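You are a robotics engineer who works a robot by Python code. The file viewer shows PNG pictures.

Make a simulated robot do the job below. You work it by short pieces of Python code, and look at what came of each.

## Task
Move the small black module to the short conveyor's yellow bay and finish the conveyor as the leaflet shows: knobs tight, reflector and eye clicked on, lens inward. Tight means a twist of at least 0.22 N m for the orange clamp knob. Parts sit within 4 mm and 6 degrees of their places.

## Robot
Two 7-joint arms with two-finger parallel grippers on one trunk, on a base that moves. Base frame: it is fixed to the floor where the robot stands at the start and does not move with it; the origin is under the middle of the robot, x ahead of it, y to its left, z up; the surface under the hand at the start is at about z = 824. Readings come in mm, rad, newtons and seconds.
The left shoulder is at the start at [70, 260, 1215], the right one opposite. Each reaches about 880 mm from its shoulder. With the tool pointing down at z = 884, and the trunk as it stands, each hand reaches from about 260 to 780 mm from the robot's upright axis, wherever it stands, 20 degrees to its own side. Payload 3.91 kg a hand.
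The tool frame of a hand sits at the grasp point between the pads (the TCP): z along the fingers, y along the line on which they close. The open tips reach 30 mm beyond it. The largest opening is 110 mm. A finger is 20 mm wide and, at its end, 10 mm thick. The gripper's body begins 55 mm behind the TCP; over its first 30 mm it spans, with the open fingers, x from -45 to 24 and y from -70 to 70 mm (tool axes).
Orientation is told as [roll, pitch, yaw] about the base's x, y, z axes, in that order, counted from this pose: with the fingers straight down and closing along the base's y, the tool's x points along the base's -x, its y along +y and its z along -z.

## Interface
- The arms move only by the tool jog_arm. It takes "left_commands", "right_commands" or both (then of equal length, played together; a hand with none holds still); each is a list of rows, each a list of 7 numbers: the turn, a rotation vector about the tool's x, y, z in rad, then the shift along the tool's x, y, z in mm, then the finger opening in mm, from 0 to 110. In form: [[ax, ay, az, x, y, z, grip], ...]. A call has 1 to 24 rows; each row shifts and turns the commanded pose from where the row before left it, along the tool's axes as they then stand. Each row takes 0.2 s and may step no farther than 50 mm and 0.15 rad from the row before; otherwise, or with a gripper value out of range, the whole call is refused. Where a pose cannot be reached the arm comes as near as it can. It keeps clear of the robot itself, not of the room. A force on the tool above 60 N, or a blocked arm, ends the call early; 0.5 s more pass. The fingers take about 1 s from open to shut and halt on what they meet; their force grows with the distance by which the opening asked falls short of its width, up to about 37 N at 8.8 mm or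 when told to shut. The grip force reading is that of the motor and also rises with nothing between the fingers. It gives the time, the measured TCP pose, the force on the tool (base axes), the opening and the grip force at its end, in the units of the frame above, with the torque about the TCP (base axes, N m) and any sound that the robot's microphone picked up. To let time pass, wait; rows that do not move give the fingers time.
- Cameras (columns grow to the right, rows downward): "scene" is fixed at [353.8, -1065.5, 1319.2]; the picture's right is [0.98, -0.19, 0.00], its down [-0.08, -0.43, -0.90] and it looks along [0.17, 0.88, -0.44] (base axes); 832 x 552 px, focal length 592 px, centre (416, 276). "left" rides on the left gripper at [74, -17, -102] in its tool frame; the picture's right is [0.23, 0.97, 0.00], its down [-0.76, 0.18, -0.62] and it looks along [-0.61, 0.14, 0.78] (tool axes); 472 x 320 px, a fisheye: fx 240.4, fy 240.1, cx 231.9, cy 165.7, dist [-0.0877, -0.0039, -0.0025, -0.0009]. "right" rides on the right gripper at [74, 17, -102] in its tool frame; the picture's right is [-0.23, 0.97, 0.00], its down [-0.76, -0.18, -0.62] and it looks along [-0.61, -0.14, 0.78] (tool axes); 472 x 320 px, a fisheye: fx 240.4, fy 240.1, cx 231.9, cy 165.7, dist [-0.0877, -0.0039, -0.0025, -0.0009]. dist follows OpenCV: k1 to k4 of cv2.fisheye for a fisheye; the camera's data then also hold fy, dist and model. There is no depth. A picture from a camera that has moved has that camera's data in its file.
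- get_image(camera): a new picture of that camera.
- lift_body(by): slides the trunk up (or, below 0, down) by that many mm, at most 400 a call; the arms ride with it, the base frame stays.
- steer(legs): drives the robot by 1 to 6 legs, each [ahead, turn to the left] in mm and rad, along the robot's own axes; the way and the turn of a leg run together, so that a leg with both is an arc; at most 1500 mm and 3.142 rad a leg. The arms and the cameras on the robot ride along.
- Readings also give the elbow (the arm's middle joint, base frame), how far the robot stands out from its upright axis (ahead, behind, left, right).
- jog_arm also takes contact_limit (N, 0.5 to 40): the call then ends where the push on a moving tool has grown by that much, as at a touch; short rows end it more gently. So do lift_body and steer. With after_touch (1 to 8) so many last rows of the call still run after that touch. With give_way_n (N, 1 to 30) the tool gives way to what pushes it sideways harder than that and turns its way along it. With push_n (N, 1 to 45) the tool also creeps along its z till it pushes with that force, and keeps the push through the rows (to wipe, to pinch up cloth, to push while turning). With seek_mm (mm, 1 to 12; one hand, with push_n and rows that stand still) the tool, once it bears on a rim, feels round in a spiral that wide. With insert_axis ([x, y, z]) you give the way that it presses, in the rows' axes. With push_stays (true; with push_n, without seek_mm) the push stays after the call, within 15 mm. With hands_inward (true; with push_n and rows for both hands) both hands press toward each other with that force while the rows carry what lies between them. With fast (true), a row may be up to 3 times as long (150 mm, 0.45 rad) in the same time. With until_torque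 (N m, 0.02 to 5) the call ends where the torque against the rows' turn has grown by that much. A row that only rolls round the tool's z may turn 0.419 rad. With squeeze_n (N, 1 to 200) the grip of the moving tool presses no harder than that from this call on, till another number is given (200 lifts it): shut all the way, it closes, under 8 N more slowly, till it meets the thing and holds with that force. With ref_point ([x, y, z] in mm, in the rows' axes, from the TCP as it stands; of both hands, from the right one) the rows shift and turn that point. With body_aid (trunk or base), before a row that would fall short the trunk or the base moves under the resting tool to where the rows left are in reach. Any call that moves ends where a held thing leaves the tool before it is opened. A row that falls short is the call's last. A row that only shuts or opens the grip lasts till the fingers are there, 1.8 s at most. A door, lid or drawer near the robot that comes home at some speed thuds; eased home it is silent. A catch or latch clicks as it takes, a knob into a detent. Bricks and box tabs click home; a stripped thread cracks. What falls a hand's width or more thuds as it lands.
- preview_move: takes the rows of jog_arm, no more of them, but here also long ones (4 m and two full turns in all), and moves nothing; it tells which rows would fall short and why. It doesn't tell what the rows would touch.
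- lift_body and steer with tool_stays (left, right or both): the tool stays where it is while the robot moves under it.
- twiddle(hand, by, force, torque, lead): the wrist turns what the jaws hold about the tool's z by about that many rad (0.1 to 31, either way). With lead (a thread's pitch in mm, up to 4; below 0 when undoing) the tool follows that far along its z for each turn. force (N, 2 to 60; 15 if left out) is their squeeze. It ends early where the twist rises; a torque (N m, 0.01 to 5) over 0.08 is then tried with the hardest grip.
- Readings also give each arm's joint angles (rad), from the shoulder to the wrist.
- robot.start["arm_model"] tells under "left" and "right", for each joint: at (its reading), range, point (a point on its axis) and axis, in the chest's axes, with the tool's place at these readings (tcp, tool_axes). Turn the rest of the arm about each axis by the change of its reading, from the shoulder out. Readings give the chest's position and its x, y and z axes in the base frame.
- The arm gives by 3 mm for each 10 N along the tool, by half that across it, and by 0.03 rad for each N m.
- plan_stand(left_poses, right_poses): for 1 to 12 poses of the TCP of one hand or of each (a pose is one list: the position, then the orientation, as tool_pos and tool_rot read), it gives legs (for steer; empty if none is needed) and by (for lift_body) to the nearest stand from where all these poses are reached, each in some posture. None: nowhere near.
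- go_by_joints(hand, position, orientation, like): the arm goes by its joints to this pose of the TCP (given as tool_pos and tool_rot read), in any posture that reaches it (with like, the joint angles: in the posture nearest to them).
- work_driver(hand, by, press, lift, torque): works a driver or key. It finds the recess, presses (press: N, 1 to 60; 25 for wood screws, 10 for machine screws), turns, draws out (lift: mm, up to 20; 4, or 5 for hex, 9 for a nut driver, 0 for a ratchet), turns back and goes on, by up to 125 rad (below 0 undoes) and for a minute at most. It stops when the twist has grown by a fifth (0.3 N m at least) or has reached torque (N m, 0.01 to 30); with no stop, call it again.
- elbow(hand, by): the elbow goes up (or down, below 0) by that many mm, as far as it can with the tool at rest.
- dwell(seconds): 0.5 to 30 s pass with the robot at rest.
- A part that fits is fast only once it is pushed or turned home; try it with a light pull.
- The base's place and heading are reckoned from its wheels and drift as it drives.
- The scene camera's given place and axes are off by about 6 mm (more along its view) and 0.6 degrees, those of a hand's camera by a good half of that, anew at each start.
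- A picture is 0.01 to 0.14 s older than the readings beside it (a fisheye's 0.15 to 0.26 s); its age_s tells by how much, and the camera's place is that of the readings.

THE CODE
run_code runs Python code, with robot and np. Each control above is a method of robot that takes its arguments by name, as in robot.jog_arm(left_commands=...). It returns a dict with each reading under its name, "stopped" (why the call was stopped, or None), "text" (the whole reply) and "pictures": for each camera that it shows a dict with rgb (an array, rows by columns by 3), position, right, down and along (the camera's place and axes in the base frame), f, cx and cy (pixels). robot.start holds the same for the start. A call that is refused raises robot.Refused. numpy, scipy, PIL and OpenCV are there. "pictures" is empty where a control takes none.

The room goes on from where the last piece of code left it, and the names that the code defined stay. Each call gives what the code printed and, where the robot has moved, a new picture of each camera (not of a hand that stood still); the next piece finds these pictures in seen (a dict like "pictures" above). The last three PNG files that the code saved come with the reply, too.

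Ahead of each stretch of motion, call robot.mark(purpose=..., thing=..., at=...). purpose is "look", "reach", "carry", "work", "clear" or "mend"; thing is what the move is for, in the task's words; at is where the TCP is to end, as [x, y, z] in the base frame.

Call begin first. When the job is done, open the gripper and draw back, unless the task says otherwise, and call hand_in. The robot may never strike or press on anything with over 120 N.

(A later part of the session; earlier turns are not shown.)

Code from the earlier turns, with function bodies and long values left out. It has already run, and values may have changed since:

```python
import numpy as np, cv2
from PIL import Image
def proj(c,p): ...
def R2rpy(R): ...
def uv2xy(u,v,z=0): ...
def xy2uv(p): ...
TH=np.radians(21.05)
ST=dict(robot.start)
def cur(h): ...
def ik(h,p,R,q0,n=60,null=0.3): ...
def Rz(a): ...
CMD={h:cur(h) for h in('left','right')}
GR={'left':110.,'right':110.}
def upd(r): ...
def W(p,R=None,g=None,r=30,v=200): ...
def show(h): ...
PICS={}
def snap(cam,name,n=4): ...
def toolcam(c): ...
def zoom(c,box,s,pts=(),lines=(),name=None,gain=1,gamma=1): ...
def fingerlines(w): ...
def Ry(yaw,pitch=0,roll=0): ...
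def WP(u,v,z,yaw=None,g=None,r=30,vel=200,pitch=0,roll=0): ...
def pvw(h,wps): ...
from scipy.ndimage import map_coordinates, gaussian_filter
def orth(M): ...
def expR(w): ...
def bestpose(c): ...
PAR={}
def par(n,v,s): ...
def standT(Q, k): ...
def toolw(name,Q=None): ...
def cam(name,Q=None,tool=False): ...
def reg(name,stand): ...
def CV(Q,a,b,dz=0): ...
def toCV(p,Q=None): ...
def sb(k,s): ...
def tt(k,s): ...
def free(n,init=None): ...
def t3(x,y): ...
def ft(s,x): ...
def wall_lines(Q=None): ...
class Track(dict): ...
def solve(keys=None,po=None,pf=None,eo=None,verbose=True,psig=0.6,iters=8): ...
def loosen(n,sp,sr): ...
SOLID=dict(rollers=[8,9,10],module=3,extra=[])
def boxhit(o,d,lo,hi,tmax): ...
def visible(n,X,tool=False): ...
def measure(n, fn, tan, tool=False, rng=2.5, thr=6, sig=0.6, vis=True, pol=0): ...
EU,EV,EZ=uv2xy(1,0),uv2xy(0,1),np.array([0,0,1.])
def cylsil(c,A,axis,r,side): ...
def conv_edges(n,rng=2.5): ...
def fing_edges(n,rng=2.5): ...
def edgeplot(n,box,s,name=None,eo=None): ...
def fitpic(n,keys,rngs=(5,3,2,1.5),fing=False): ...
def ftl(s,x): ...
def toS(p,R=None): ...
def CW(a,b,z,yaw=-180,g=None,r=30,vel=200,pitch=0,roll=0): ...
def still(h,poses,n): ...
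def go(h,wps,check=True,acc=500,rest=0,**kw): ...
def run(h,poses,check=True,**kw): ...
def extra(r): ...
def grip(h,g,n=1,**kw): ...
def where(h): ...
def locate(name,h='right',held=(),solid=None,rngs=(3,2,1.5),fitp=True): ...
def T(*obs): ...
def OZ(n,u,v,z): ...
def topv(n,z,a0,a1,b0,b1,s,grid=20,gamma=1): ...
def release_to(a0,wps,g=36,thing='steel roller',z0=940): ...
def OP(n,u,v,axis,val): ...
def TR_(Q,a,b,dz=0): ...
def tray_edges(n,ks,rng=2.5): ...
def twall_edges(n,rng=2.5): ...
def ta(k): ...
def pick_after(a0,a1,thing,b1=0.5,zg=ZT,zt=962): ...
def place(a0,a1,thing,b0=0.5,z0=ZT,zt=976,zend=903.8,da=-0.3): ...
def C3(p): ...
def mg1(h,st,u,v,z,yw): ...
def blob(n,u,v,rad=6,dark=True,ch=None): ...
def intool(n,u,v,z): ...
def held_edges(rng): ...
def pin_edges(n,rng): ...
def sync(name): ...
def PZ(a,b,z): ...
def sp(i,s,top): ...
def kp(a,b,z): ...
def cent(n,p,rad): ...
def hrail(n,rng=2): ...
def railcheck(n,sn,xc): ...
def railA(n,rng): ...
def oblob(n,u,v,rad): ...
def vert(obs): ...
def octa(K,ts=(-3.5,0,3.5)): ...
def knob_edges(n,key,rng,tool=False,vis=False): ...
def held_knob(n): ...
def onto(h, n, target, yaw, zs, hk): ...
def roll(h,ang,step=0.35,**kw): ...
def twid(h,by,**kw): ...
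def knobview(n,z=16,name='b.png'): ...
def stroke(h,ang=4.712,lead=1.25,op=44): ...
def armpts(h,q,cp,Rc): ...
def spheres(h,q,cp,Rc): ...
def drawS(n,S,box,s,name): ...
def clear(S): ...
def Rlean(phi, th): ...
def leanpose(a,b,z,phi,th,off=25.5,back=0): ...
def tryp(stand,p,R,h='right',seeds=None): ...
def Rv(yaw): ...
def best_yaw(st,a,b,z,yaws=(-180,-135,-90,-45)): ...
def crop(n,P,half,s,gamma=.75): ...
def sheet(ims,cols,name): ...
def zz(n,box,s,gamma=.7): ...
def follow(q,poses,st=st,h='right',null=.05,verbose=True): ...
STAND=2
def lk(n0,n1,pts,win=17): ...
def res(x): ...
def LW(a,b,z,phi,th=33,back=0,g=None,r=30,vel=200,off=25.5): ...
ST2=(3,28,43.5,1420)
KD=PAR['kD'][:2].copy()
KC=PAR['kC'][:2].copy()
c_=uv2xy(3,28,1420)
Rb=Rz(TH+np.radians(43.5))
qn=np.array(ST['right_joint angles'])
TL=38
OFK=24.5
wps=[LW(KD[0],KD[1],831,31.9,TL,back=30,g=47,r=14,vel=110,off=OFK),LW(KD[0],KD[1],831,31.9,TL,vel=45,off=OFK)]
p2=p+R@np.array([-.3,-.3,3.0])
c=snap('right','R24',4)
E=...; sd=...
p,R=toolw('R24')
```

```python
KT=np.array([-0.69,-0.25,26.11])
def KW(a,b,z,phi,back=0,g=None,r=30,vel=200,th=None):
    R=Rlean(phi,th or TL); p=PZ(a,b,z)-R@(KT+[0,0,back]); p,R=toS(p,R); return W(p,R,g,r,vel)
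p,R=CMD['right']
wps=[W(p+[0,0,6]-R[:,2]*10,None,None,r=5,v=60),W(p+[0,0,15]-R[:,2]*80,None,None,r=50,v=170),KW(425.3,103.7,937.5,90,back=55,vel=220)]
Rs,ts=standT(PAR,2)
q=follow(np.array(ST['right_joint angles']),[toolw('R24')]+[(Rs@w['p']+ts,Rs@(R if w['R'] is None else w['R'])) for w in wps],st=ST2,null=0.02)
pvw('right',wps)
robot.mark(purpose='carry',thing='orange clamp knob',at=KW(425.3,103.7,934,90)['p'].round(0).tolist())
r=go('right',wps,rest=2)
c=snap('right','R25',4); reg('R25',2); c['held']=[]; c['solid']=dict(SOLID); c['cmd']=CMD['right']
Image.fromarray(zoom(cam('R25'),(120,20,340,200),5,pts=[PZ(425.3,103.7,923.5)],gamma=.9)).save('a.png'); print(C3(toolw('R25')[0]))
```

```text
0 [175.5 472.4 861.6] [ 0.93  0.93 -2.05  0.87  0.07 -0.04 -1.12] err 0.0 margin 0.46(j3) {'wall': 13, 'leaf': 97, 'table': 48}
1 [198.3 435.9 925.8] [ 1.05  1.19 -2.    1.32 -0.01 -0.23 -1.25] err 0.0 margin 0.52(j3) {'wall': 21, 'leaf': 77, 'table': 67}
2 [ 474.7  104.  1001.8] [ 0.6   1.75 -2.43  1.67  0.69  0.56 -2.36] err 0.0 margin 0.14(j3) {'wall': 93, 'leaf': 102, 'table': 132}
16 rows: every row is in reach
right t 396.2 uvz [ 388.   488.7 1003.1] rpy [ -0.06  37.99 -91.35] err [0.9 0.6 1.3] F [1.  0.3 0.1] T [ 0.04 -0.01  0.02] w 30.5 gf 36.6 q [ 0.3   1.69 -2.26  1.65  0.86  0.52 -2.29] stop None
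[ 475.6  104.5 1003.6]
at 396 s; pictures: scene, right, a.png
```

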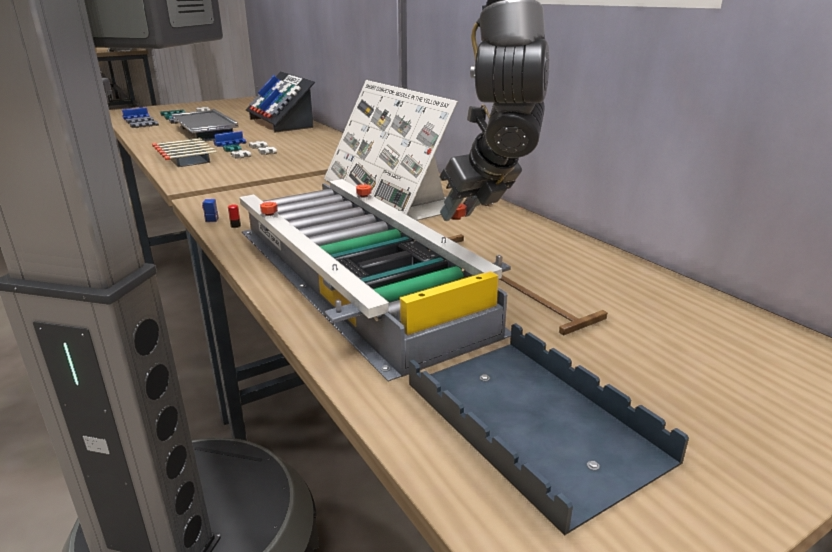

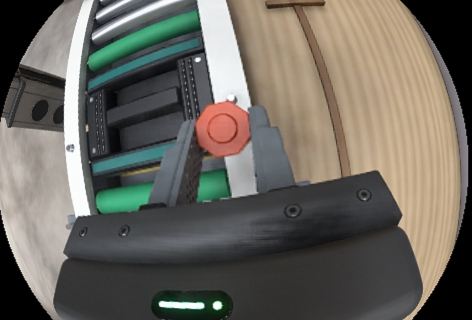

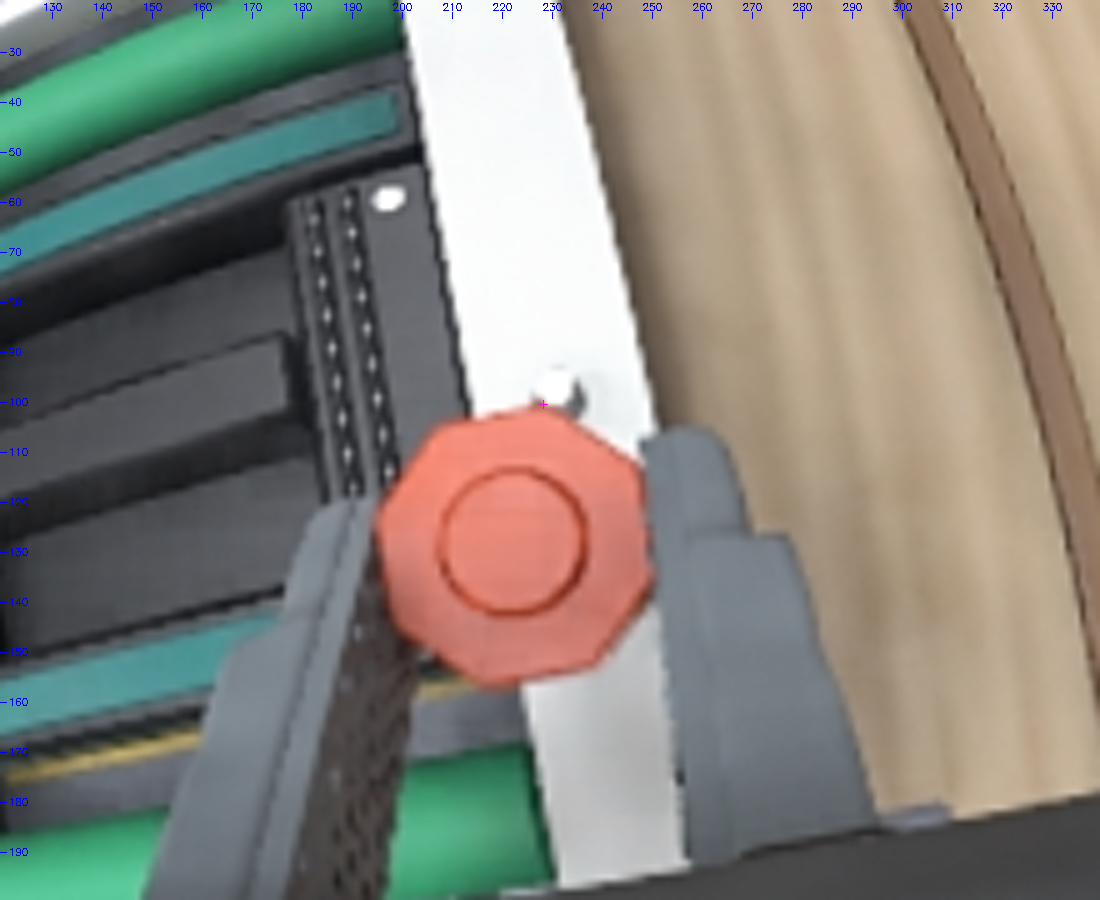

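```python
im=topv('R25',923.5,405,445,84,124,18,grid=5,gamma=3); Image.fromarray(im).save('a.png')
im=topv('R25',923.5,405,445,-124,-84,18,grid=5,gamma=2); Image.fromarray(im).save('b.png')
print(PAR['railA'],PAR['stud'],PAR['rol'],PAR['conv'],PAR['modFL'],PAR['modNL'],PAR['modNR'])
print(SOLID)
```

```text
[198.855  -0.003  16.19 ] [124.849 425.521 103.673   1.169  24.108] [-11.617  14.954] [-94.783 392.789  -0.007 898.434] [425.847 193.707 899.332] [286.327 142.595 898.234] [310.296  77.349 899.276]
{'rollers': [1, 2, 3, 4, 5, 6, 7, 11, 12], 'module': 9, 'extra': [([584, -81, -22], [603, 81, 29]), ([-16, 86, -1], [566, 122, 17]), ([-16, -122, -1], [566, -86, 17]), ([108, -121, 16], [142, -87, 38])]}
at 396 s; pictures: a.png, b.png
```

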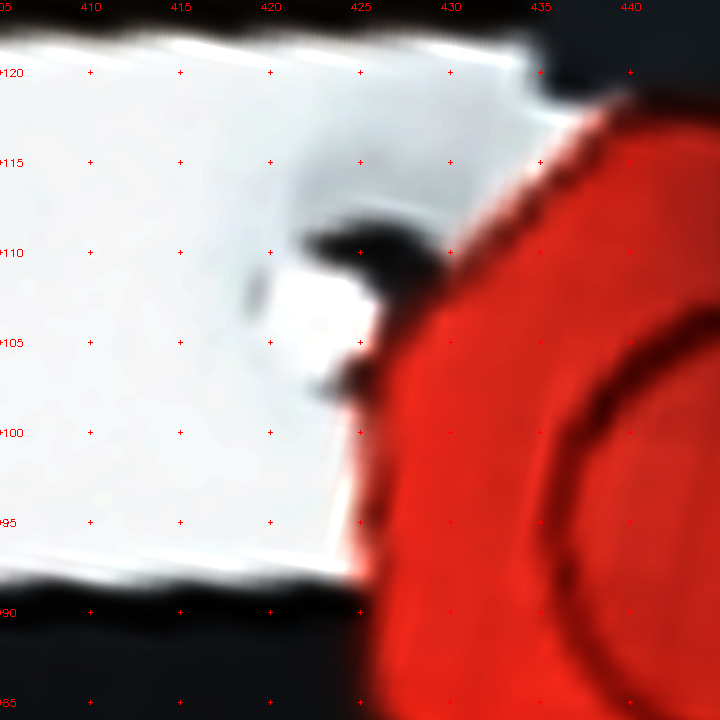

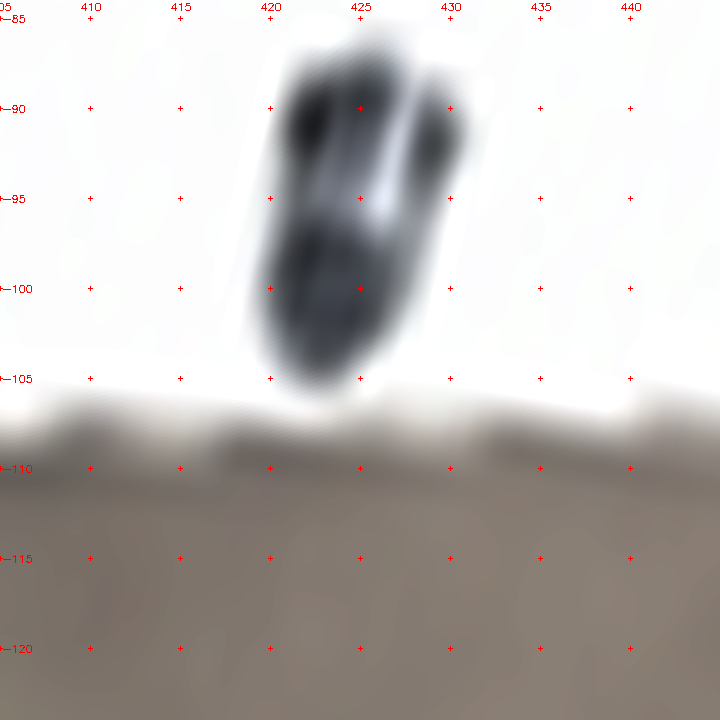

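```python
def prof(n,z,a,b,axis,rng=4,w=6):
    s=np.arange(-rng,rng+.01,.1); t=np.arange(-w,w+.1,1.); A,B=(a+0*s[:,None]+t[None],b+s[:,None]+0*t[None]) if axis=='b' else (a+s[:,None]+0*t[None],b+0*s[:,None]+t[None])
    uv=proj(cam(n),PZ(A.ravel(),B.ravel(),z)); im=PICS[n]['rgb'].astype(float)
    pr=np.stack([map_coordinates(im[...,k],[uv[:,1],uv[:,0]],order=1).reshape(A.shape).mean(1) for k in range(3)],-1)
    g=np.linalg.norm(pr[8:]-pr[:-8],axis=1); i=g.argmax(); wg=np.clip(g-.6*g[i],0,None)*(np.abs(np.arange(len(g))-i)<15)
    return round((b if axis=='b' else a)+(wg*s[4:-4]).sum()/wg.sum(),2),round(g[i])
def marks(n,b0,sg=1):
    o=[prof(n,914.3,a,b0+d,'b') for a in(370,395) for d in(-16,16)]
    return o
print(marks('R25',106.2))
u,v,r_=blob('R25',197,59,5,dark=False); SCR=OZ('R25',u,v,893); print(u,v,r_,SCR)
print('same screw from R21/R20',T(('R25',u,v),('R21',*blob('R21',153,142.5,4,dark=False)[:2])))
sync('R25'); TG=(423.3,106.1)
wps=[KW(TG[0]+5,TG[1],952,90,r=8,vel=100),KW(TG[0],TG[1],943,90,vel=40)]
pvw('right',wps)
r=go('right',wps,rest=2)
c=snap('right','R26',4); reg('R26',2); c['held']=[]; c['solid']=dict(SOLID); c['cmd']=CMD['right']
p,R=toolw('R26'); print('knob',C3(p+R@KT),marks('R26',106.2)); uv=proj(cam('R26'),PZ(*SCR)).ravel(); u,v,r_=blob('R26',uv[0],uv[1],7,dark=False); print(uv,u,v,OZ('R26',u,v,893))
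```

```text
[(np.float64(89.63), 135), (np.float64(122.13), 117), (np.float64(89.83), 153), (np.float64(122.09), 136)]
197.35513876420023 59.22591732317034 2.6819922073377955 [360.8  76.1 893. ]
same screw from R21/R20 (array([367.1,  78.7, 905.1]), [[-0.0, -0.1], [0.1, -0.0]])
4 rows: every row is in reach
right t 397.4 uvz [350.4 490.8 962.4] rpy [ -0.06  37.87 -90.95] err [-1.  -0.4 -1.6] F [-0.9  0.1  0. ] T [ 0.01  0.01 -0.01] w 30.5 gf 36.8 q [ 0.32  1.6  -2.2   1.66  0.78  0.43 -2.32] stop None
knob [422.3 105.6 941.3] [(np.float64(89.64), 172), (np.float64(121.65), 151), (np.float64(89.59), 128), (np.float64(121.64), 140)]
[189.466  76.896] 189.21826994167418 77.99690572030998 [361.8  75.7 893. ]
at 397 s; pictures: scene, right
```

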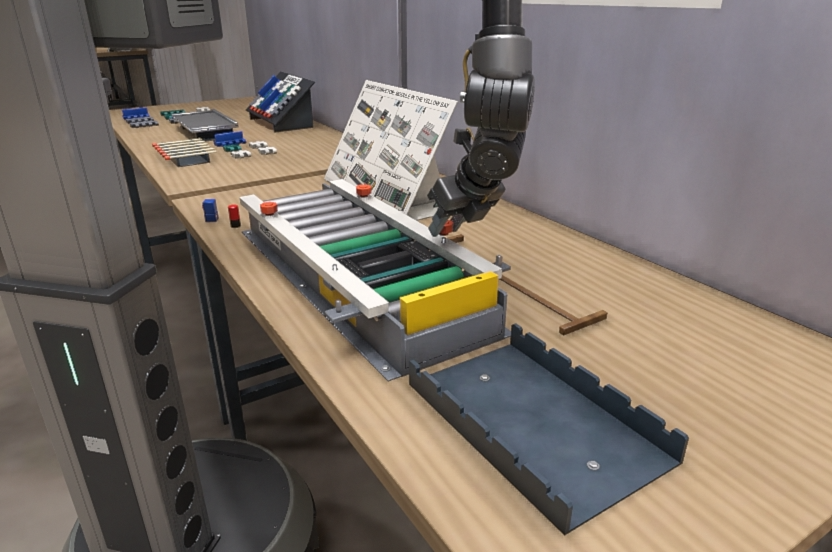

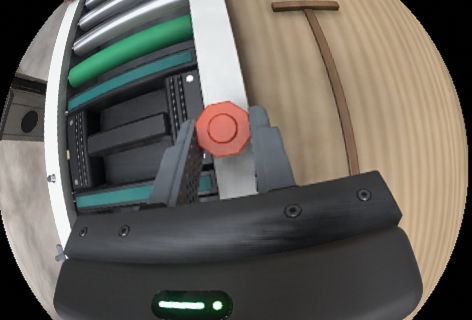

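```python
def down(h,d,dab=(0,0),step=2.,lim=3,**kw):
    p,R=CMD[h]; Rs,_=standT(PAR,STAND); o=Rs.T@(CV(PAR,dab[0],dab[1],0)-CV(PAR,0,0,0)); n=int(np.ceil(d/step))
    return run(h,[(p+o+[0,0,-d*(k+1)/n],R,GR[h]) for k in range(n)],check=False,contact_limit=lim,**kw)
sync('R26')
r=down('right',12,(0.6,0.2),step=1.5,lim=3); print(r['text'])
p,R=cur('right'); Rs,ts=standT(PAR,STAND); print('knob',C3(Rs@(p+R@KT)+ts))
```

```text
| stopped in row 8 (right hand): the force on the tool changed by as much as was asked; the commanded pose now lies on the row's line, as far along as the tool got
right t 399.7 uvz [350.9 489.7 952.3] rpy [  0.06  37.99 -90.84] err [0. 0. 0.] F [-0.1 -0.1 -0.3] T [-0.03 -0.04 -0.02] w 30.5 gf 36.9 q [ 0.3   1.57 -2.21  1.62  0.81  0.42 -2.3 ] stop stopped in row 8 (right hand): the force on the tool changed by as much as was asked; the commanded pose now lies on the row's line, as far along as the tool got
time_s: 399.7
left_tool_pos: [-118.5, 465.9, 1030.9]
left_tool_rot: [0.007, -0.003, 1.514]
left_force: [-1.0, -0.5, -0.9]
left_ft_torque: [-0.03, 0.0, 0.01]
left_gripper_width: 47.6
left_grip_force: 0.0
left_joint angles: [1.782, 0.733, -2.552, 2.267, -0.791, -0.36, -3.018]
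left_elbow: [-269.6, 549.6, 1458.0]
right_tool_pos: [583.1, -151.6, 952.3]
right_tool_rot: [0.001, 0.663, -1.218]
right_force: [-0.1, 0.1, -0.3]
right_ft_torque: [-0.05, 0.01, -0.02]
right_gripper_width: 30.5
right_grip_force: 36.9
right_joint angles: [0.305, 1.569, -2.208, 1.621, 0.81, 0.421, -2.297]
right_elbow: [626.2, -215.7, 1390.9]
right joints allow a turn about the tool's z of: [5.236, -0.698]
trunk travel left (down, up): [-932.0, 8.0]
robot x, y, heading: [26.3, 2.7, 1.121]
stands out: [439.0, 284.0, 581.0, 707.0]
chest position: [26.2, 4.9, 1421.7]
chest axes: [[0.4341, 0.9009, 0.0], [-0.9009, 0.4341, 0.0], [0.0, 0.0001, 1.0]]
stopped in row 8 (right hand): the force on the tool changed by as much as was asked; the commanded pose now lies on the row's line, as far along as the tool got
knob [422.9 104.6 931.3]
at 400 s; pictures: scene, right
```

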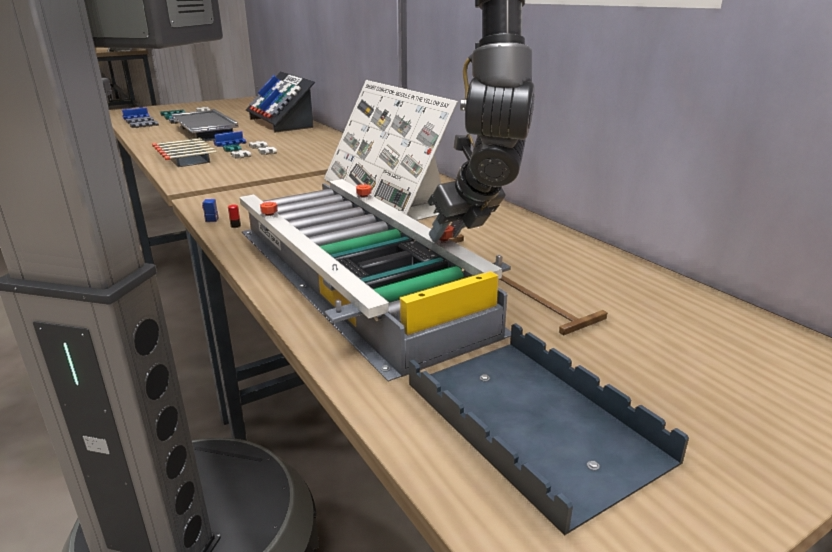

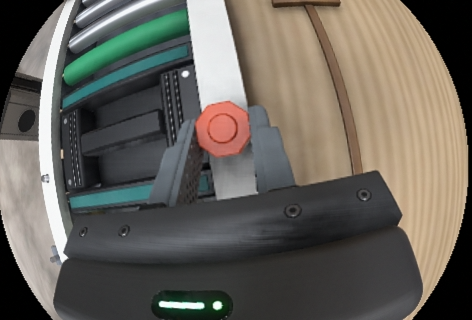

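```python
c=snap('right','R27',4); reg('R27',2); c['held']=[]; c['solid']=dict(SOLID); c['cmd']=CMD['right']
p,R=toolw('R27'); K=C3(p+R@KT); print('knob',K,marks('R27',105.6))
sync('R27'); p,R=CMD['right']
def upright(K,phi):
    ps=[(CMD['right'][0],CMD['right'][1],47)]
    for t in (.1,.3,.55,.8,.95,1,1,1):
        Rw=Rlean(phi,TL*(1-t)); pw=PZ(*K)-Rw@(KT*(1-t)+t*np.array([0,0,23.])); ps.append(toS(pw,Rw)+(46,))
    return ps
ps=upright(K,90)
robot.mark(purpose='work',thing='orange clamp knob',at=ps[-1][0].round(0).tolist())
r=run('right',ps)
c=snap('right','R28',4); reg('R28',2); c['held']=[]; c['solid']=dict(SOLID); c['cmd']=CMD['right']
par('hk',[0,0,0,16,15.75],[2,2,.15,1.5,.05]); E=held_knob('R28'); E=held_knob('R28'); print(PAR['hk']); edgeplot('R28',(150,50,320,200),5,'a.png',eo=E)
```

```text
knob [423.  104.7 931.5] [(np.float64(88.33), 177), (np.float64(120.59), 160), (np.float64(88.37), 152), (np.float64(120.6), 155)]
Traceback (most recent call last):
  File "code114", line 11, in <module>
    r=run('right',ps)
  File "code27", line 19, in run
    r=robot.jog_arm(**{h+'_commands':rows},**kw); upd(r); extra(r)
Refused: row 4 steps farther than a row can; nothing moved
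at 400 s; pictures: scene
```

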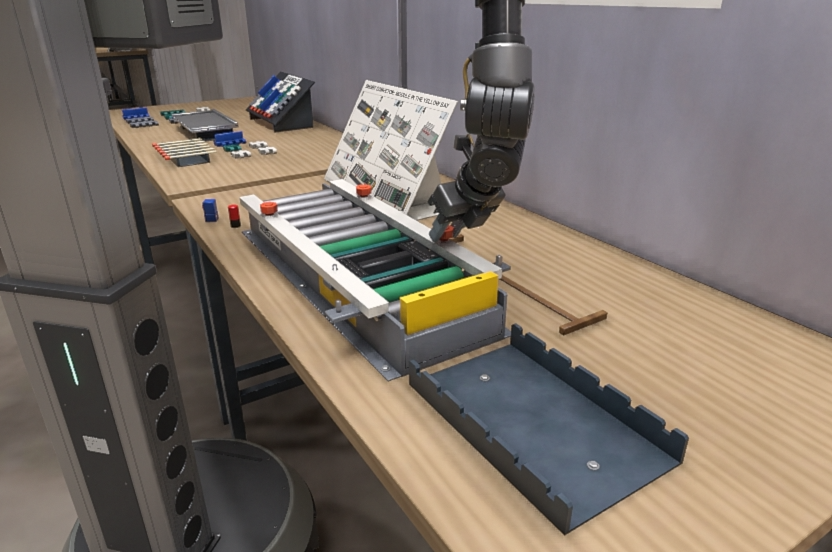

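```python
def upright(K,phi):
    ps=[(CMD['right'][0],CMD['right'][1],47)]
    for t in (.08,.25,.45,.65,.83,.95,1,1,1):
        Rw=Rlean(phi,TL*(1-t)); pw=PZ(*K)-Rw@(KT*(1-t)+t*np.array([0,0,23.])); ps.append(toS(pw,Rw)+(47,))
    return ps
ps=upright(K,90)
robot.mark(purpose='work',thing='orange clamp knob',at=ps[-1][0].round(0).tolist())
r=run('right',ps)
c=snap('right','R28',4); reg('R28',2); c['held']=[]; c['solid']=dict(SOLID); c['cmd']=CMD['right']
par('hk',[0,0,0,16,15.75],[2,2,.15,1.5,.05]); E=held_knob('R28'); E=held_knob('R28'); print(PAR['hk']); edgeplot('R28',(150,50,320,200),5,'a.png',eo=E)
```

```text
right t 402.0 uvz [335.1 491.5 955.8] rpy [ -0.11   0.34 -91.12] err [-0.4  1.7  1.3] F [-0.2 -0.6  0.3] T [-0.01 -0.02  0.01] w 46.4 gf 0.0 q [ 0.44  1.71 -1.77  2.06 -0.26 -0.35 -2.3 ] stop None
[ 0.454  0.847  0.011 11.512 15.787]
at 402 s; pictures: scene, right, a.png
```

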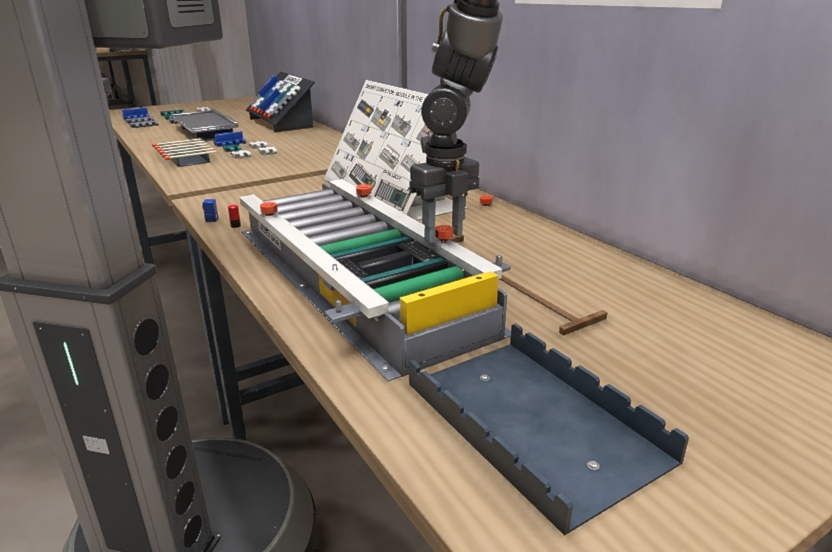

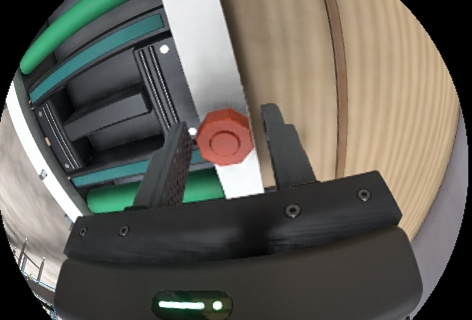

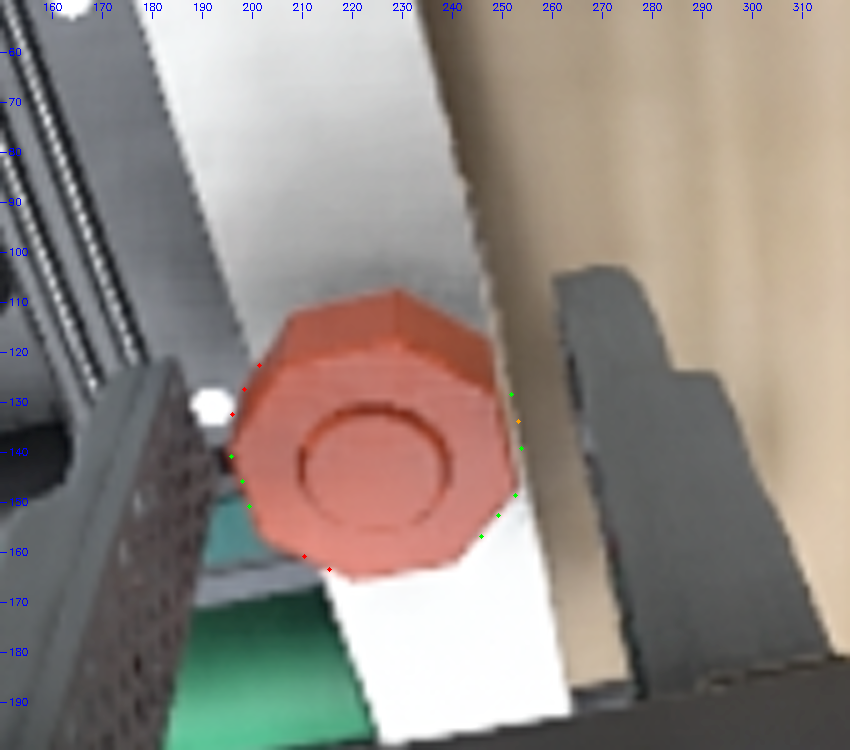

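```python
def fit_hk(n,corners):
    best=None
    for z in np.arange(10,24,.5):
        P_=np.array([intool(n,u,v,z) for u,v in corners]); c0=P_.mean(0); rr=np.linalg.norm(P_-c0,axis=1).mean()
        if best is None or abs(rr-17.05)<best[0]: best=(abs(rr-17.05),c0,P_)
    _,c0,P_=best; ph=np.angle(np.exp(8j*(np.arctan2(P_[:,1]-c0[1],P_[:,0]-c0[0])-np.pi/8)).mean())/8
    par('hk',[c0[0],c0[1],ph,c0[2],15.75],[1,1,.1,1.,.05]); print('start',PAR['hk'])
    for rng in(2,1.5):
        E=knob_edges(n,'hk',rng,True); sd=solve(['hk'],po=[],pf=[],eo=E,verbose=False)
    print(PAR['hk'],sd['hk']); edgeplot(n,(150,50,320,200),5,'a.png',eo=E)
fit_hk('R28',[(206,124),(229,117.5),(249,127.5),(253,146),(241,162),(221,165.5),(202,157),(196,140)])
print(PAR['fing'])
```

```text
start [-4.785 -0.818 -0.023 17.5   15.75 ]
[-4.843 -0.794  0.012 16.998 15.759] [0.33  0.137 0.024 0.518 0.047]
[ 9.546 30.092  9.049]
at 402 s; pictures: a.png
```

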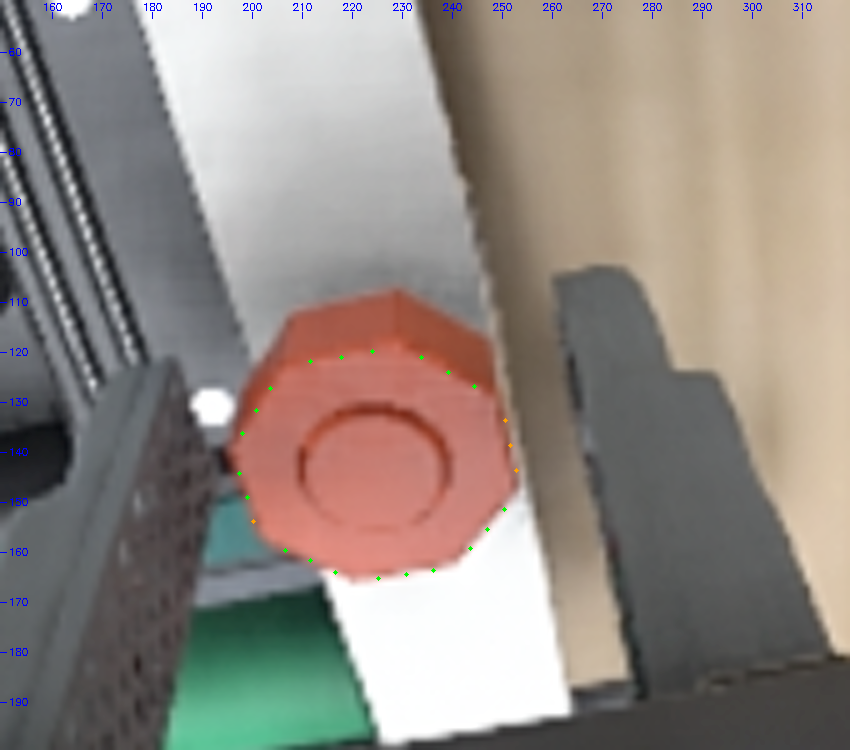

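```python
ims=[cv2.resize(PICS[n]['rgb'].astype(np.uint8)[10:230,20:280],None,fx=2.5,fy=2.5,interpolation=cv2.INTER_CUBIC) for n in('R25','R27','R28','R21')]
ims=[zoom(cam(n),(20,10,280,230),2.5) for n in('R25','R27','R28','R21')]
sheet(ims,2,'a.png')
```

```text
at 402 s; pictures: a.png
```

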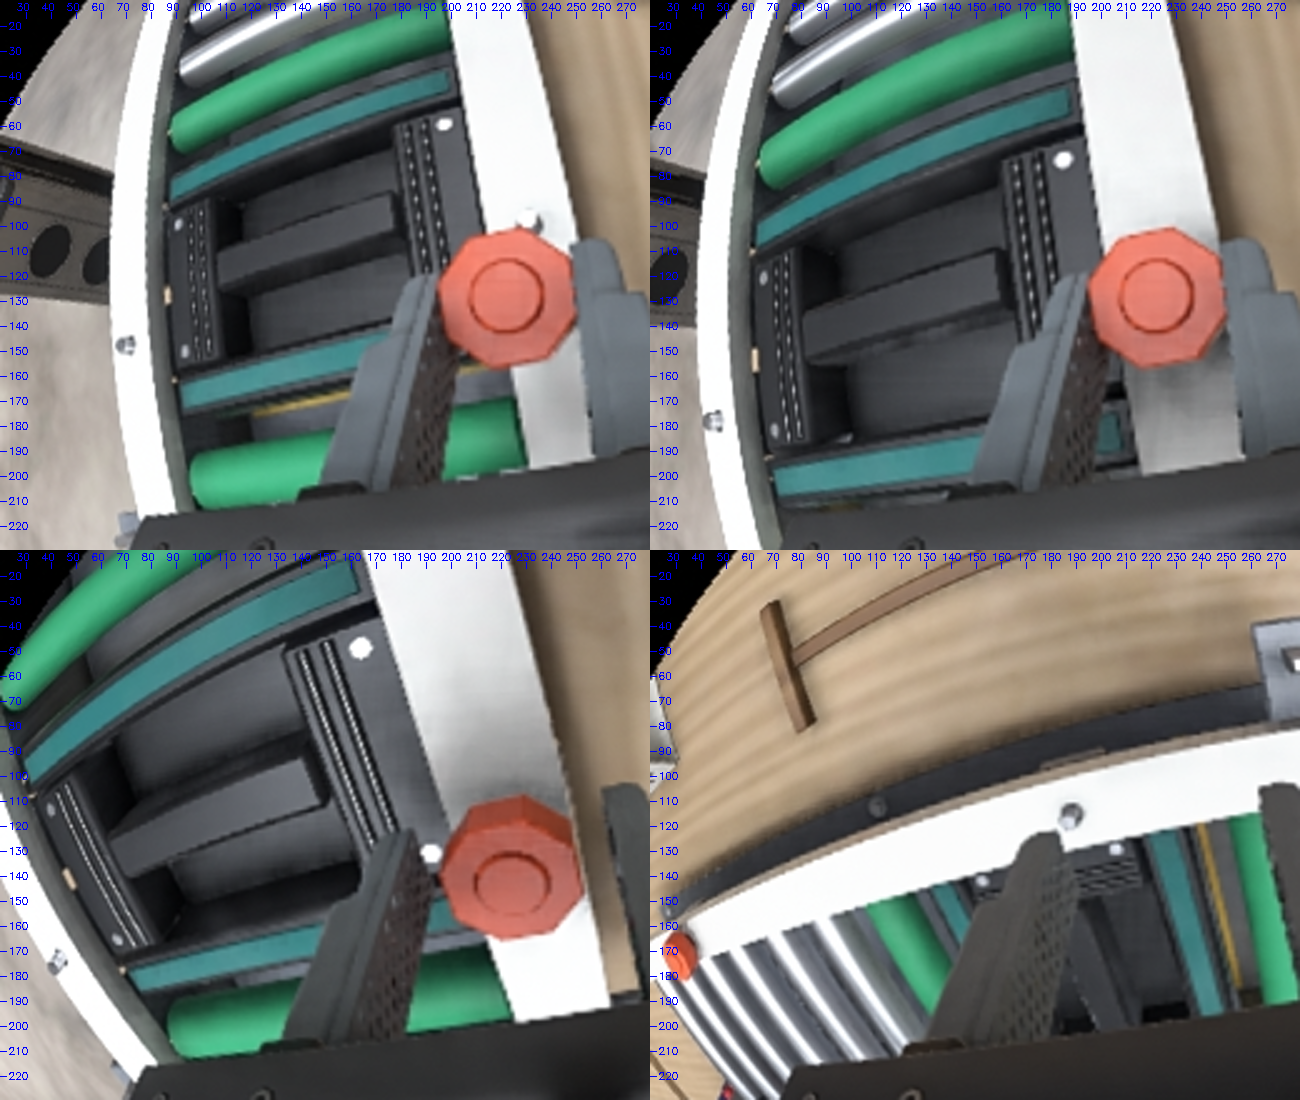

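```python
OBS={'R25':dict(fl=(197.3,59.2),nl=(90.8,99.3),nr=(93.5,150),sF=tuple(proj(cam('R25'),PZ(423.3,106.05,923.5)).ravel()),sN=tuple(proj(cam('R25'),PZ(423.5,-100.8,923.5)).ravel())),
     'R26':dict(fl=(189.2,78.0)),
     'R27':dict(fl=(184.8,73.5),nl=(65.2,120.8),nr=(69.3,181.3)),
     'R28':dict(fl=(163.7,48.7),fr=(191.8,131),nl=(40.3,113),nr=(66.8,165.3)),
     'R21':dict(fl=(152.7,142.3),fr=(206.3,129.5))}
for n in OBS:
    for k in list(OBS[n]):
        if k[0]!='s':
            u,v,r_=blob(n,*OBS[n][k],rad=6 if (k[0]=='f' and n!='R21') else 3,dark=False); OBS[n][k]=(u,v)
par('mscr',[400,0,35,76,903,0],[3,3,3,3,5,.01])
def LM(k):
    if k[0]=='s': return lambda Q:PZ(425.5,103.7 if k=='sF' else -103.7,923.5)
    sa=-1 if k[1]=='l' else 1; sb=1 if k[0]=='f' else -1
    return lambda Q:(lambda m:PZ(m[0]+sa*m[2]-sb*m[3]*m[5],m[1]+sb*m[3]+sa*m[2]*m[5],m[4]))(Q['mscr'])
def rail_edges(n,rng=2.5):
    E=[]; c=PICS[n]; S0=c['solid']; c['solid']=dict(rollers=[],module=0,extra=[([a-19,b-19,14],[a+19,b+19,46]) for a in(125,425.5) for b in(104,-104)])
    for b in(87.7,119.7,-87.7,-119.7): E+=measure(n,lambda Q,c,b=b:PZ(np.arange(150,560,12.),b+0*np.arange(150,560,12.),914.3),EU,rng=rng,thr=25,sig=.6)
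    c['solid']=S0; return E
po=[(n,LM(k),np.array(uv)) for n in OBS for k,uv in OBS[n].items()]
for n in OBS: loosen(n,3,.004)
for n in('R25','R26','R27'): PICS[n]['held']=[([-20,-20,8],[20,20,44])]
keys=['mscr']+['pic_'+n for n in OBS]
sd=solve(keys,po=po,pf=[],eo=[],psig=.35)
for rng in(3,2):
    E=sum([rail_edges(n,rng) for n in OBS],[]); sd=solve(keys,po=po,pf=[],eo=E,psig=.35)
print(PAR['mscr'],sd['mscr'])
for n in OBS: print(n,xy2uv(PAR['pic_'+n][:3]).round(2),PAR['pic_'+n][3:].round(4),sd['pic_'+n][:3].round(2),C3(toolw(n)[0]))
print([(n,(proj(cam(n),f(PAR))-uv).ravel().round(1).tolist()) for n,f,uv in po])
p,R=toolw('R28'); print('knob top',C3(p+R@PAR['hk'][[0,1,3]])); p,R=toolw('R27'); print('held',C3(p+R@KT))
```

```text
it 2 n 30 median |r| 0.035 prior 3.8
it 4 n 293 median |r| 0.118 prior 7.7
it 2 n 290 median |r| 0.113 prior 7.6
[400.122  -0.042  33.918  75.23  898.544   0.001] [0.553 0.756 0.23  0.429 1.049 0.002]
R25 [ 1.65 -2.5  -0.02] [-0.004 -0.003 -0.001] [0.28 0.46 0.73] [ 477.3  102.1 1003.6]
R26 [ 1.82 -1.94  0.62] [-0.003 -0.    -0.   ] [0.29 0.63 0.8 ] [439.7 104.  962.9]
R27 [ 1.84 -0.79 -0.11] [-0.004 -0.     0.   ] [0.22 0.57 0.69] [440.4 104.3 952.4]
R28 [-0.99 -1.29 -0.87] [-0.001  0.001  0.001] [0.31 0.79 0.61] [421.8 104.7 954.8]
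R21 [ 0.67 -0.94 -1.49] [-0.    -0.     0.001] [0.66 0.77 1.22] [ 470.6  126.7 1029.1]
[('R25', [0.0, -0.1]), ('R25', [-0.1, 0.2]), ('R25', [0.0, -0.1]), ('R25', [-0.0, 0.0]), ('R25', [-0.5, 0.1]), ('R26', [-0.0, 0.0]), ('R27', [0.1, -0.1]), ('R27', [-0.1, 0.1]), ('R27', [0.1, 0.0]), ('R28', [0.1, 0.0]), ('R28', [-0.1, 0.1]), ('R28', [-0.0, -0.0]), ('R28', [-0.0, -0.1]), ('R21', [-0.1, 0.1]), ('R21', [0.2, 0.0])]
knob top [426.6 103.8 937.7]
held [424.9 104.  931.3]
at 402 s; pictures: none, as the robot has not moved
```

```python
sync('R28'); CMD['right']=toS(*[(lambda d:d)(x) for x in (standT(PAR,2)[0]@bestpose(PICS['R28'])[0]+standT(PAR,2)[1],standT(PAR,2)[0]@bestpose(PICS['R28'])[1])])
p,R=CMD['right']; Rt=toolw('R28')[1]
# upright correction as seen
dw=np.cross(Rt[:,2],[0,0,-1.]); print('tilt',np.degrees(np.linalg.norm(dw)).round(2))
R2=expR(standT(PAR,2)[0].T@dw)@R; kp=p+R@np.array([-4.3,-0.8,17.]); p2=kp-R2@np.array([0,0,16.])
r=run('right',[(p2,R2,42),(p2,R2,40),(p2,R2,0)],check=False)
r=roll('right',4.712,step=0.35,push_n=3,until_torque=0.15); print(r['text'].split('right_tool_pos')[1][:330])
```

```text
tilt 0.37
right t 403.2 uvz [340.  491.2 953.8] rpy [  0.17  -0.4  -91.24] err [ 0.5  0.9 -0.8] F [0.3 1.5 0.2] T [ 0.06 -0.   -0.02] w 30.6 gf 36.6 q [ 0.44  1.7  -1.77  2.06 -0.26 -0.36 -2.3 ] stop None
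right t 406.5 uvz [337.4 493.5 952.1] rpy [ 0.46 -0.52 -1.23] err [0. 0. 0.] F [-3.4 10.5  2.4] T [-0.09  0.13  0.02] w 30.6 gf 37.1 q [ 0.42  1.7  -1.75  2.05 -0.24 -0.35  2.4 ] stop None
[424.8 108.3 952.1]
: [581.7, -137.6, 952.1]
right_tool_rot: [0.008, -0.009, 0.346]
right_force: [8.6, 6.9, 2.4]
right_ft_torque: [0.09, 0.13, 0.02]
right_gripper_width: 30.6
right_grip_force: 37.1
right_joint angles: [0.415, 1.703, -1.752, 2.053, -0.239, -0.351, 2.405]
right_elbow: [628.4, -220.0, 1438.0]
right joints allow a turn about the tool's
at 406 s; pictures: scene, right
```

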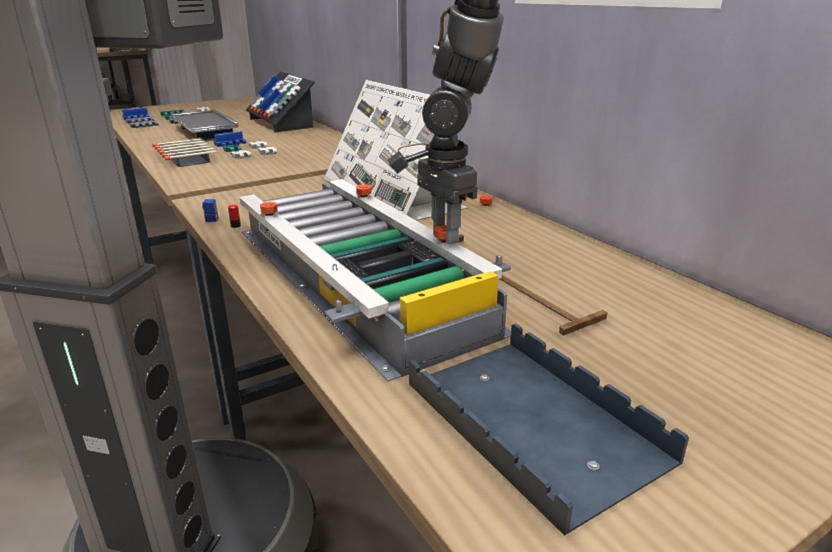

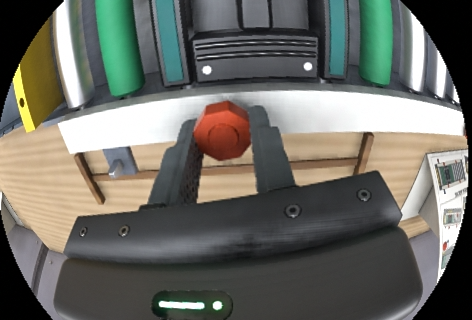

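```python
c=snap('right','R29',4); reg('R29',2); c['held']=[]; c['solid']=dict(SOLID); c['cmd']=CMD['right']
best=None
for x0 in(-2,0,2):
    par('hk',[x0,0,0,16,15.75],[2,1,.05,1.,.05])
    for rng in(2.5,1.5):
        E=knob_edges('R29','hk',rng,True); sd=solve(['hk'],po=[],pf=[],eo=E,verbose=False)
    print(PAR['hk'],sd['hk'])
edgeplot('R29',(150,50,320,200),5,'a.png',eo=E)
def scr_pose(n,ks,extra=[]):
    loosen(n,3,.006); 
    for it in range(2):
        po=[]
        for k in ks:
            uv=proj(cam(n),LM(k)(PAR)).ravel(); d=np.linalg.norm(cam(n)['position']-LM(k)(PAR)); u,v,r_=blob(n,uv[0],uv[1],rad=int(1300/d)+(3 if it==0 else 0),dark=False); po.append((n,LM(k),np.array([u,v])))
        E=rail_edges(n,4 if it==0 else 2) ; sd=solve(['pic_'+n],po=po+extra,pf=[],eo=E,psig=.35,verbose=it==1)
    p,R=toolw(n); print(n,C3(p),np.degrees(R2rpy(R)-[0,0,TH+PAR['conv'][2]]).round(2),'corr',xy2uv(PAR['pic_'+n][:3]).round(2),'sd',sd['pic_'+n][:3].round(2),[(proj(cam(n),f(PAR))-uv).ravel().round(1).tolist() for _,f,uv in po]); return p,R
PICS['R29']['held']=[([-20,-20,8],[20,20,44])]
p,R=scr_pose('R29',['fl','fr']); print(C3(p+R@PAR['hk'][[0,1,3]]),'stud in tool',R.T@(PZ(425.5,103.7,930)-p))
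```

```text
[-3.799 -1.024  0.052 15.995 15.741] [0.644 0.184 0.033 0.804 0.049]
[ 1.322 -0.288  0.003 14.78  15.775] [0.313 0.141 0.022 0.527 0.047]
[ 1.364 -0.271  0.001 14.704 15.771] [0.312 0.14  0.022 0.527 0.047]
it 7 n 9 median |r| 0.758 prior 12.5
R29 [427.9 105.6 961.1] [ 0.37 -0.38 -0.51] corr [ 3.21 -3.04  9.2 ] sd [0.47 0.41 0.89] [[0.4, 0.7], [-0.5, -0.4]]
[428.1 104.3 946.4] stud in tool [ 2.131  2.21  31.09 ]
at 406 s; pictures: a.png
```

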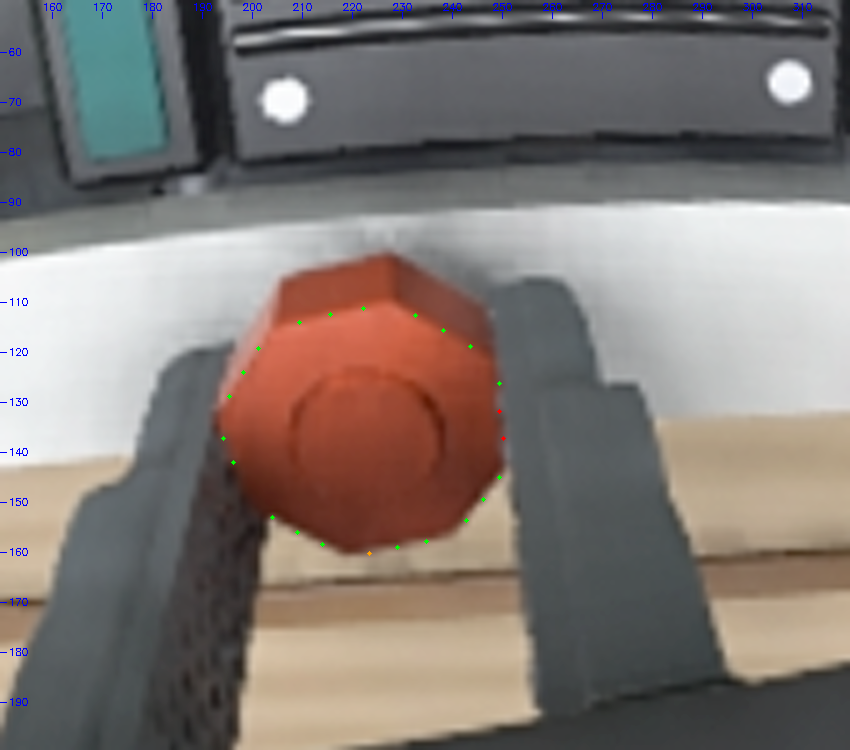

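```python
PAR['pic_R29']=np.zeros(6)
def back(h,ang=4.712,op=44):
    n=int(np.ceil(ang/0.4)); rows=[[0,0,0,0,0,0,op]]+[[0,0,-ang/n,0,0,0,op]]*n+[[0,0,0,0,0,0,op]]*2
    t=robot.preview_move(**{h+'_commands':rows})['text']; assert 'every row is in reach' in t,t
    r=robot.jog_arm(**{h+'_commands':rows}); upd(r); extra(r); GR[h]=op; CMD[h]=cur(h); show(h); assert not r['stopped']
def seek_hk(n,z0=15.5):
    if n not in PICS: c=snap('right',n,4); reg(n,STAND); c['held']=[]; c['solid']=dict(SOLID); c['cmd']=CMD['right']
    best=None
    for x0 in(-5,-3,-1,1,3):
        par('hk',[x0,0,0,z0,15.75],[2,1.5,.1,1.,.05])
        for rng in(2.5,1.5):
            E=knob_edges(n,'hk',rng,True); sd=solve(['hk'],po=[],pf=[],eo=E,verbose=False)
        c=cam(n,tool=True); e=E[0]; rr=np.abs(((proj(c,e[1](PAR,c))-e[2])*e[3]).sum(1)); sc=(rr<.4).sum()
        if best is None or sc>best[0]: best=(sc,PAR['hk'].copy(),E)
    PAR['hk']=best[1]; print(n,'knob in tool',best[1],'good edges',best[0]); edgeplot(n,(150,50,320,200),5,'a.png',eo=best[2]); return best[1]
back('right'); hk=seek_hk('R30')
```

```text
right t 410.6 uvz [339.1 489.1 951.6] rpy [  0.34  -0.17 -90.78] err [0. 0. 0.] F [-0.2 -0.8  0. ] T [0.01 0.05 0.04] w 44.1 gf 0.0 q [ 0.24  1.7  -1.6   2.06 -0.22 -0.36 -2.3 ] stop None
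R30 knob in tool [-0.858 -0.153 -0.057 15.42  15.757] good edges 18
at 411 s; pictures: scene, right, a.png
```

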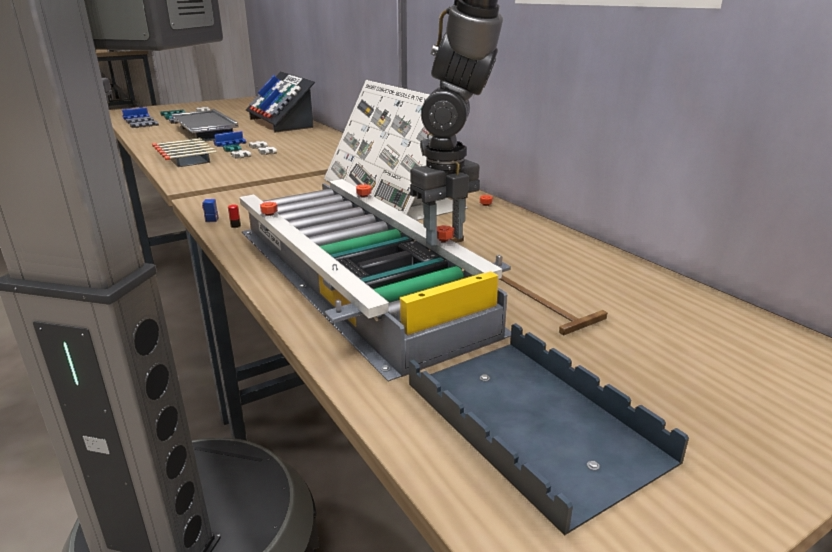

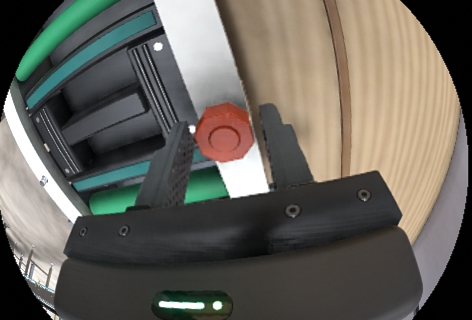

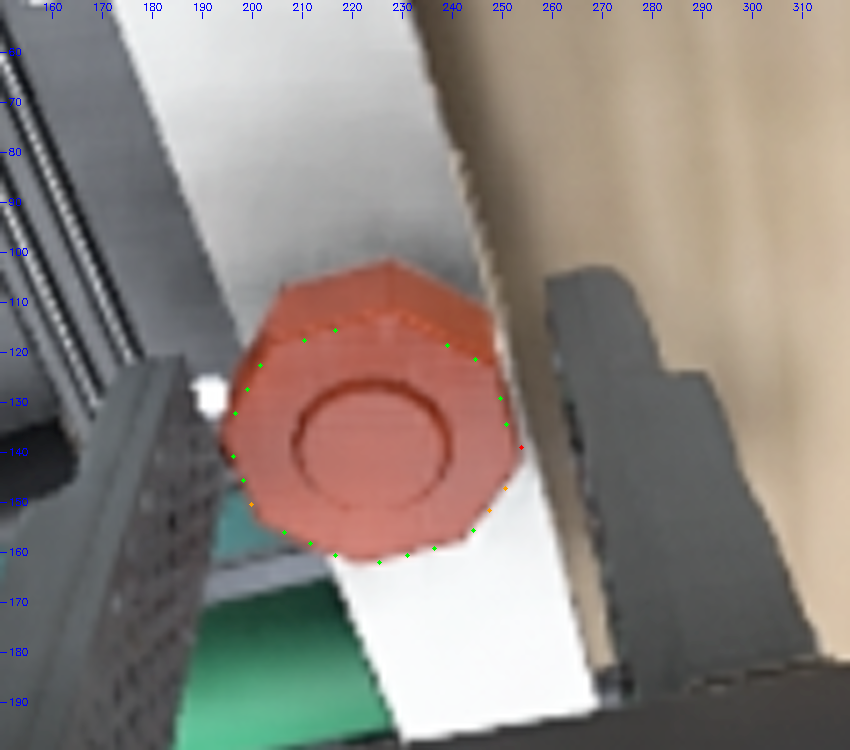

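```python
grip('right',0)
assert 29<ST['right_gripper_width']<34.5
r=roll('right',4.712,step=0.4,push_n=3,until_torque=0.15)
for k in range(2):
    if r['stopped']: break
    r=stroke('right')
print(r['stopped'])
```

```text
right t 411.6 uvz [339.  489.7 951.5] rpy [  0.34  -0.17 -90.78] err [-0.1  0.6 -0.1] F [0.7 0.9 1.4] T [ 0.04 -0.01  0.01] w 30.5 gf 36.7 q [ 0.24  1.7  -1.6   2.06 -0.22 -0.36 -2.3 ] stop None
right t 414.7 uvz [336.3 493.  950.5] rpy [ 0.11 -0.29 -1.23] err [0. 0. 0.] F [-4.   2.7  3.2] T [ 0.08  0.14 -0.01] w 30.5 gf 36.7 q [ 0.25  1.7  -1.61  2.05 -0.22 -0.35  2.42] stop None
[423.8 107.8 950.5]
right t 419.5 uvz [339.6 492.1 950.5] rpy [  0.17  -0.23 -90.72] err [0. 0. 0.] F [0.3 1.6 0.2] T [ 0.03 -0.    0.  ] w 30.6 gf 36.9 q [ 0.13  1.7  -1.51  2.06 -0.2  -0.36 -2.3 ] stop None
right t 422.5 uvz [336.2 493.  949. ] rpy [ 0.   -0.23 -1.17] err [0. 0. 0.] F [-5.1  5.3  2.5] T [0.04 0.14 0.05] w 30.5 gf 37.3 q [ 0.17  1.7  -1.54  2.06 -0.21 -0.35  2.42] stop None
[423.7 107.9 949. ]
right t 427.6 uvz [339.1 490.8 948.3] rpy [ -0.17   0.   -90.78] err [0. 0. 0.] F [-0.9  2.3  1.3] T [-0.09  0.02 -0.04] w 30.6 gf 37.4 q [-0.04  1.7  -1.37  2.05 -0.17 -0.34 -2.29] stop None
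  | stopped in row 2 (right hand): the torque grew by the amount asked; the commanded pose is now the measured one
right t 428.4 uvz [339.2 490.6 948.5] rpy [  0.    -0.29 -91.52] err [0. 0. 0.] F [-0.9 -0.1  1.1] T [-0.03 -0.11  0.  ] w 30.4 gf 37.1 q [-0.05  1.7  -1.36  2.06 -0.17 -0.35 -2.28] stop stopped in row 2 (right hand): the torque grew by the amount asked; the commanded pose is now the measured one
[426.7 105.5 948.5]
stopped in row 2 (right hand): the torque grew by the amount asked; the commanded pose is now the measured one
at 428 s; pictures: scene, right
```

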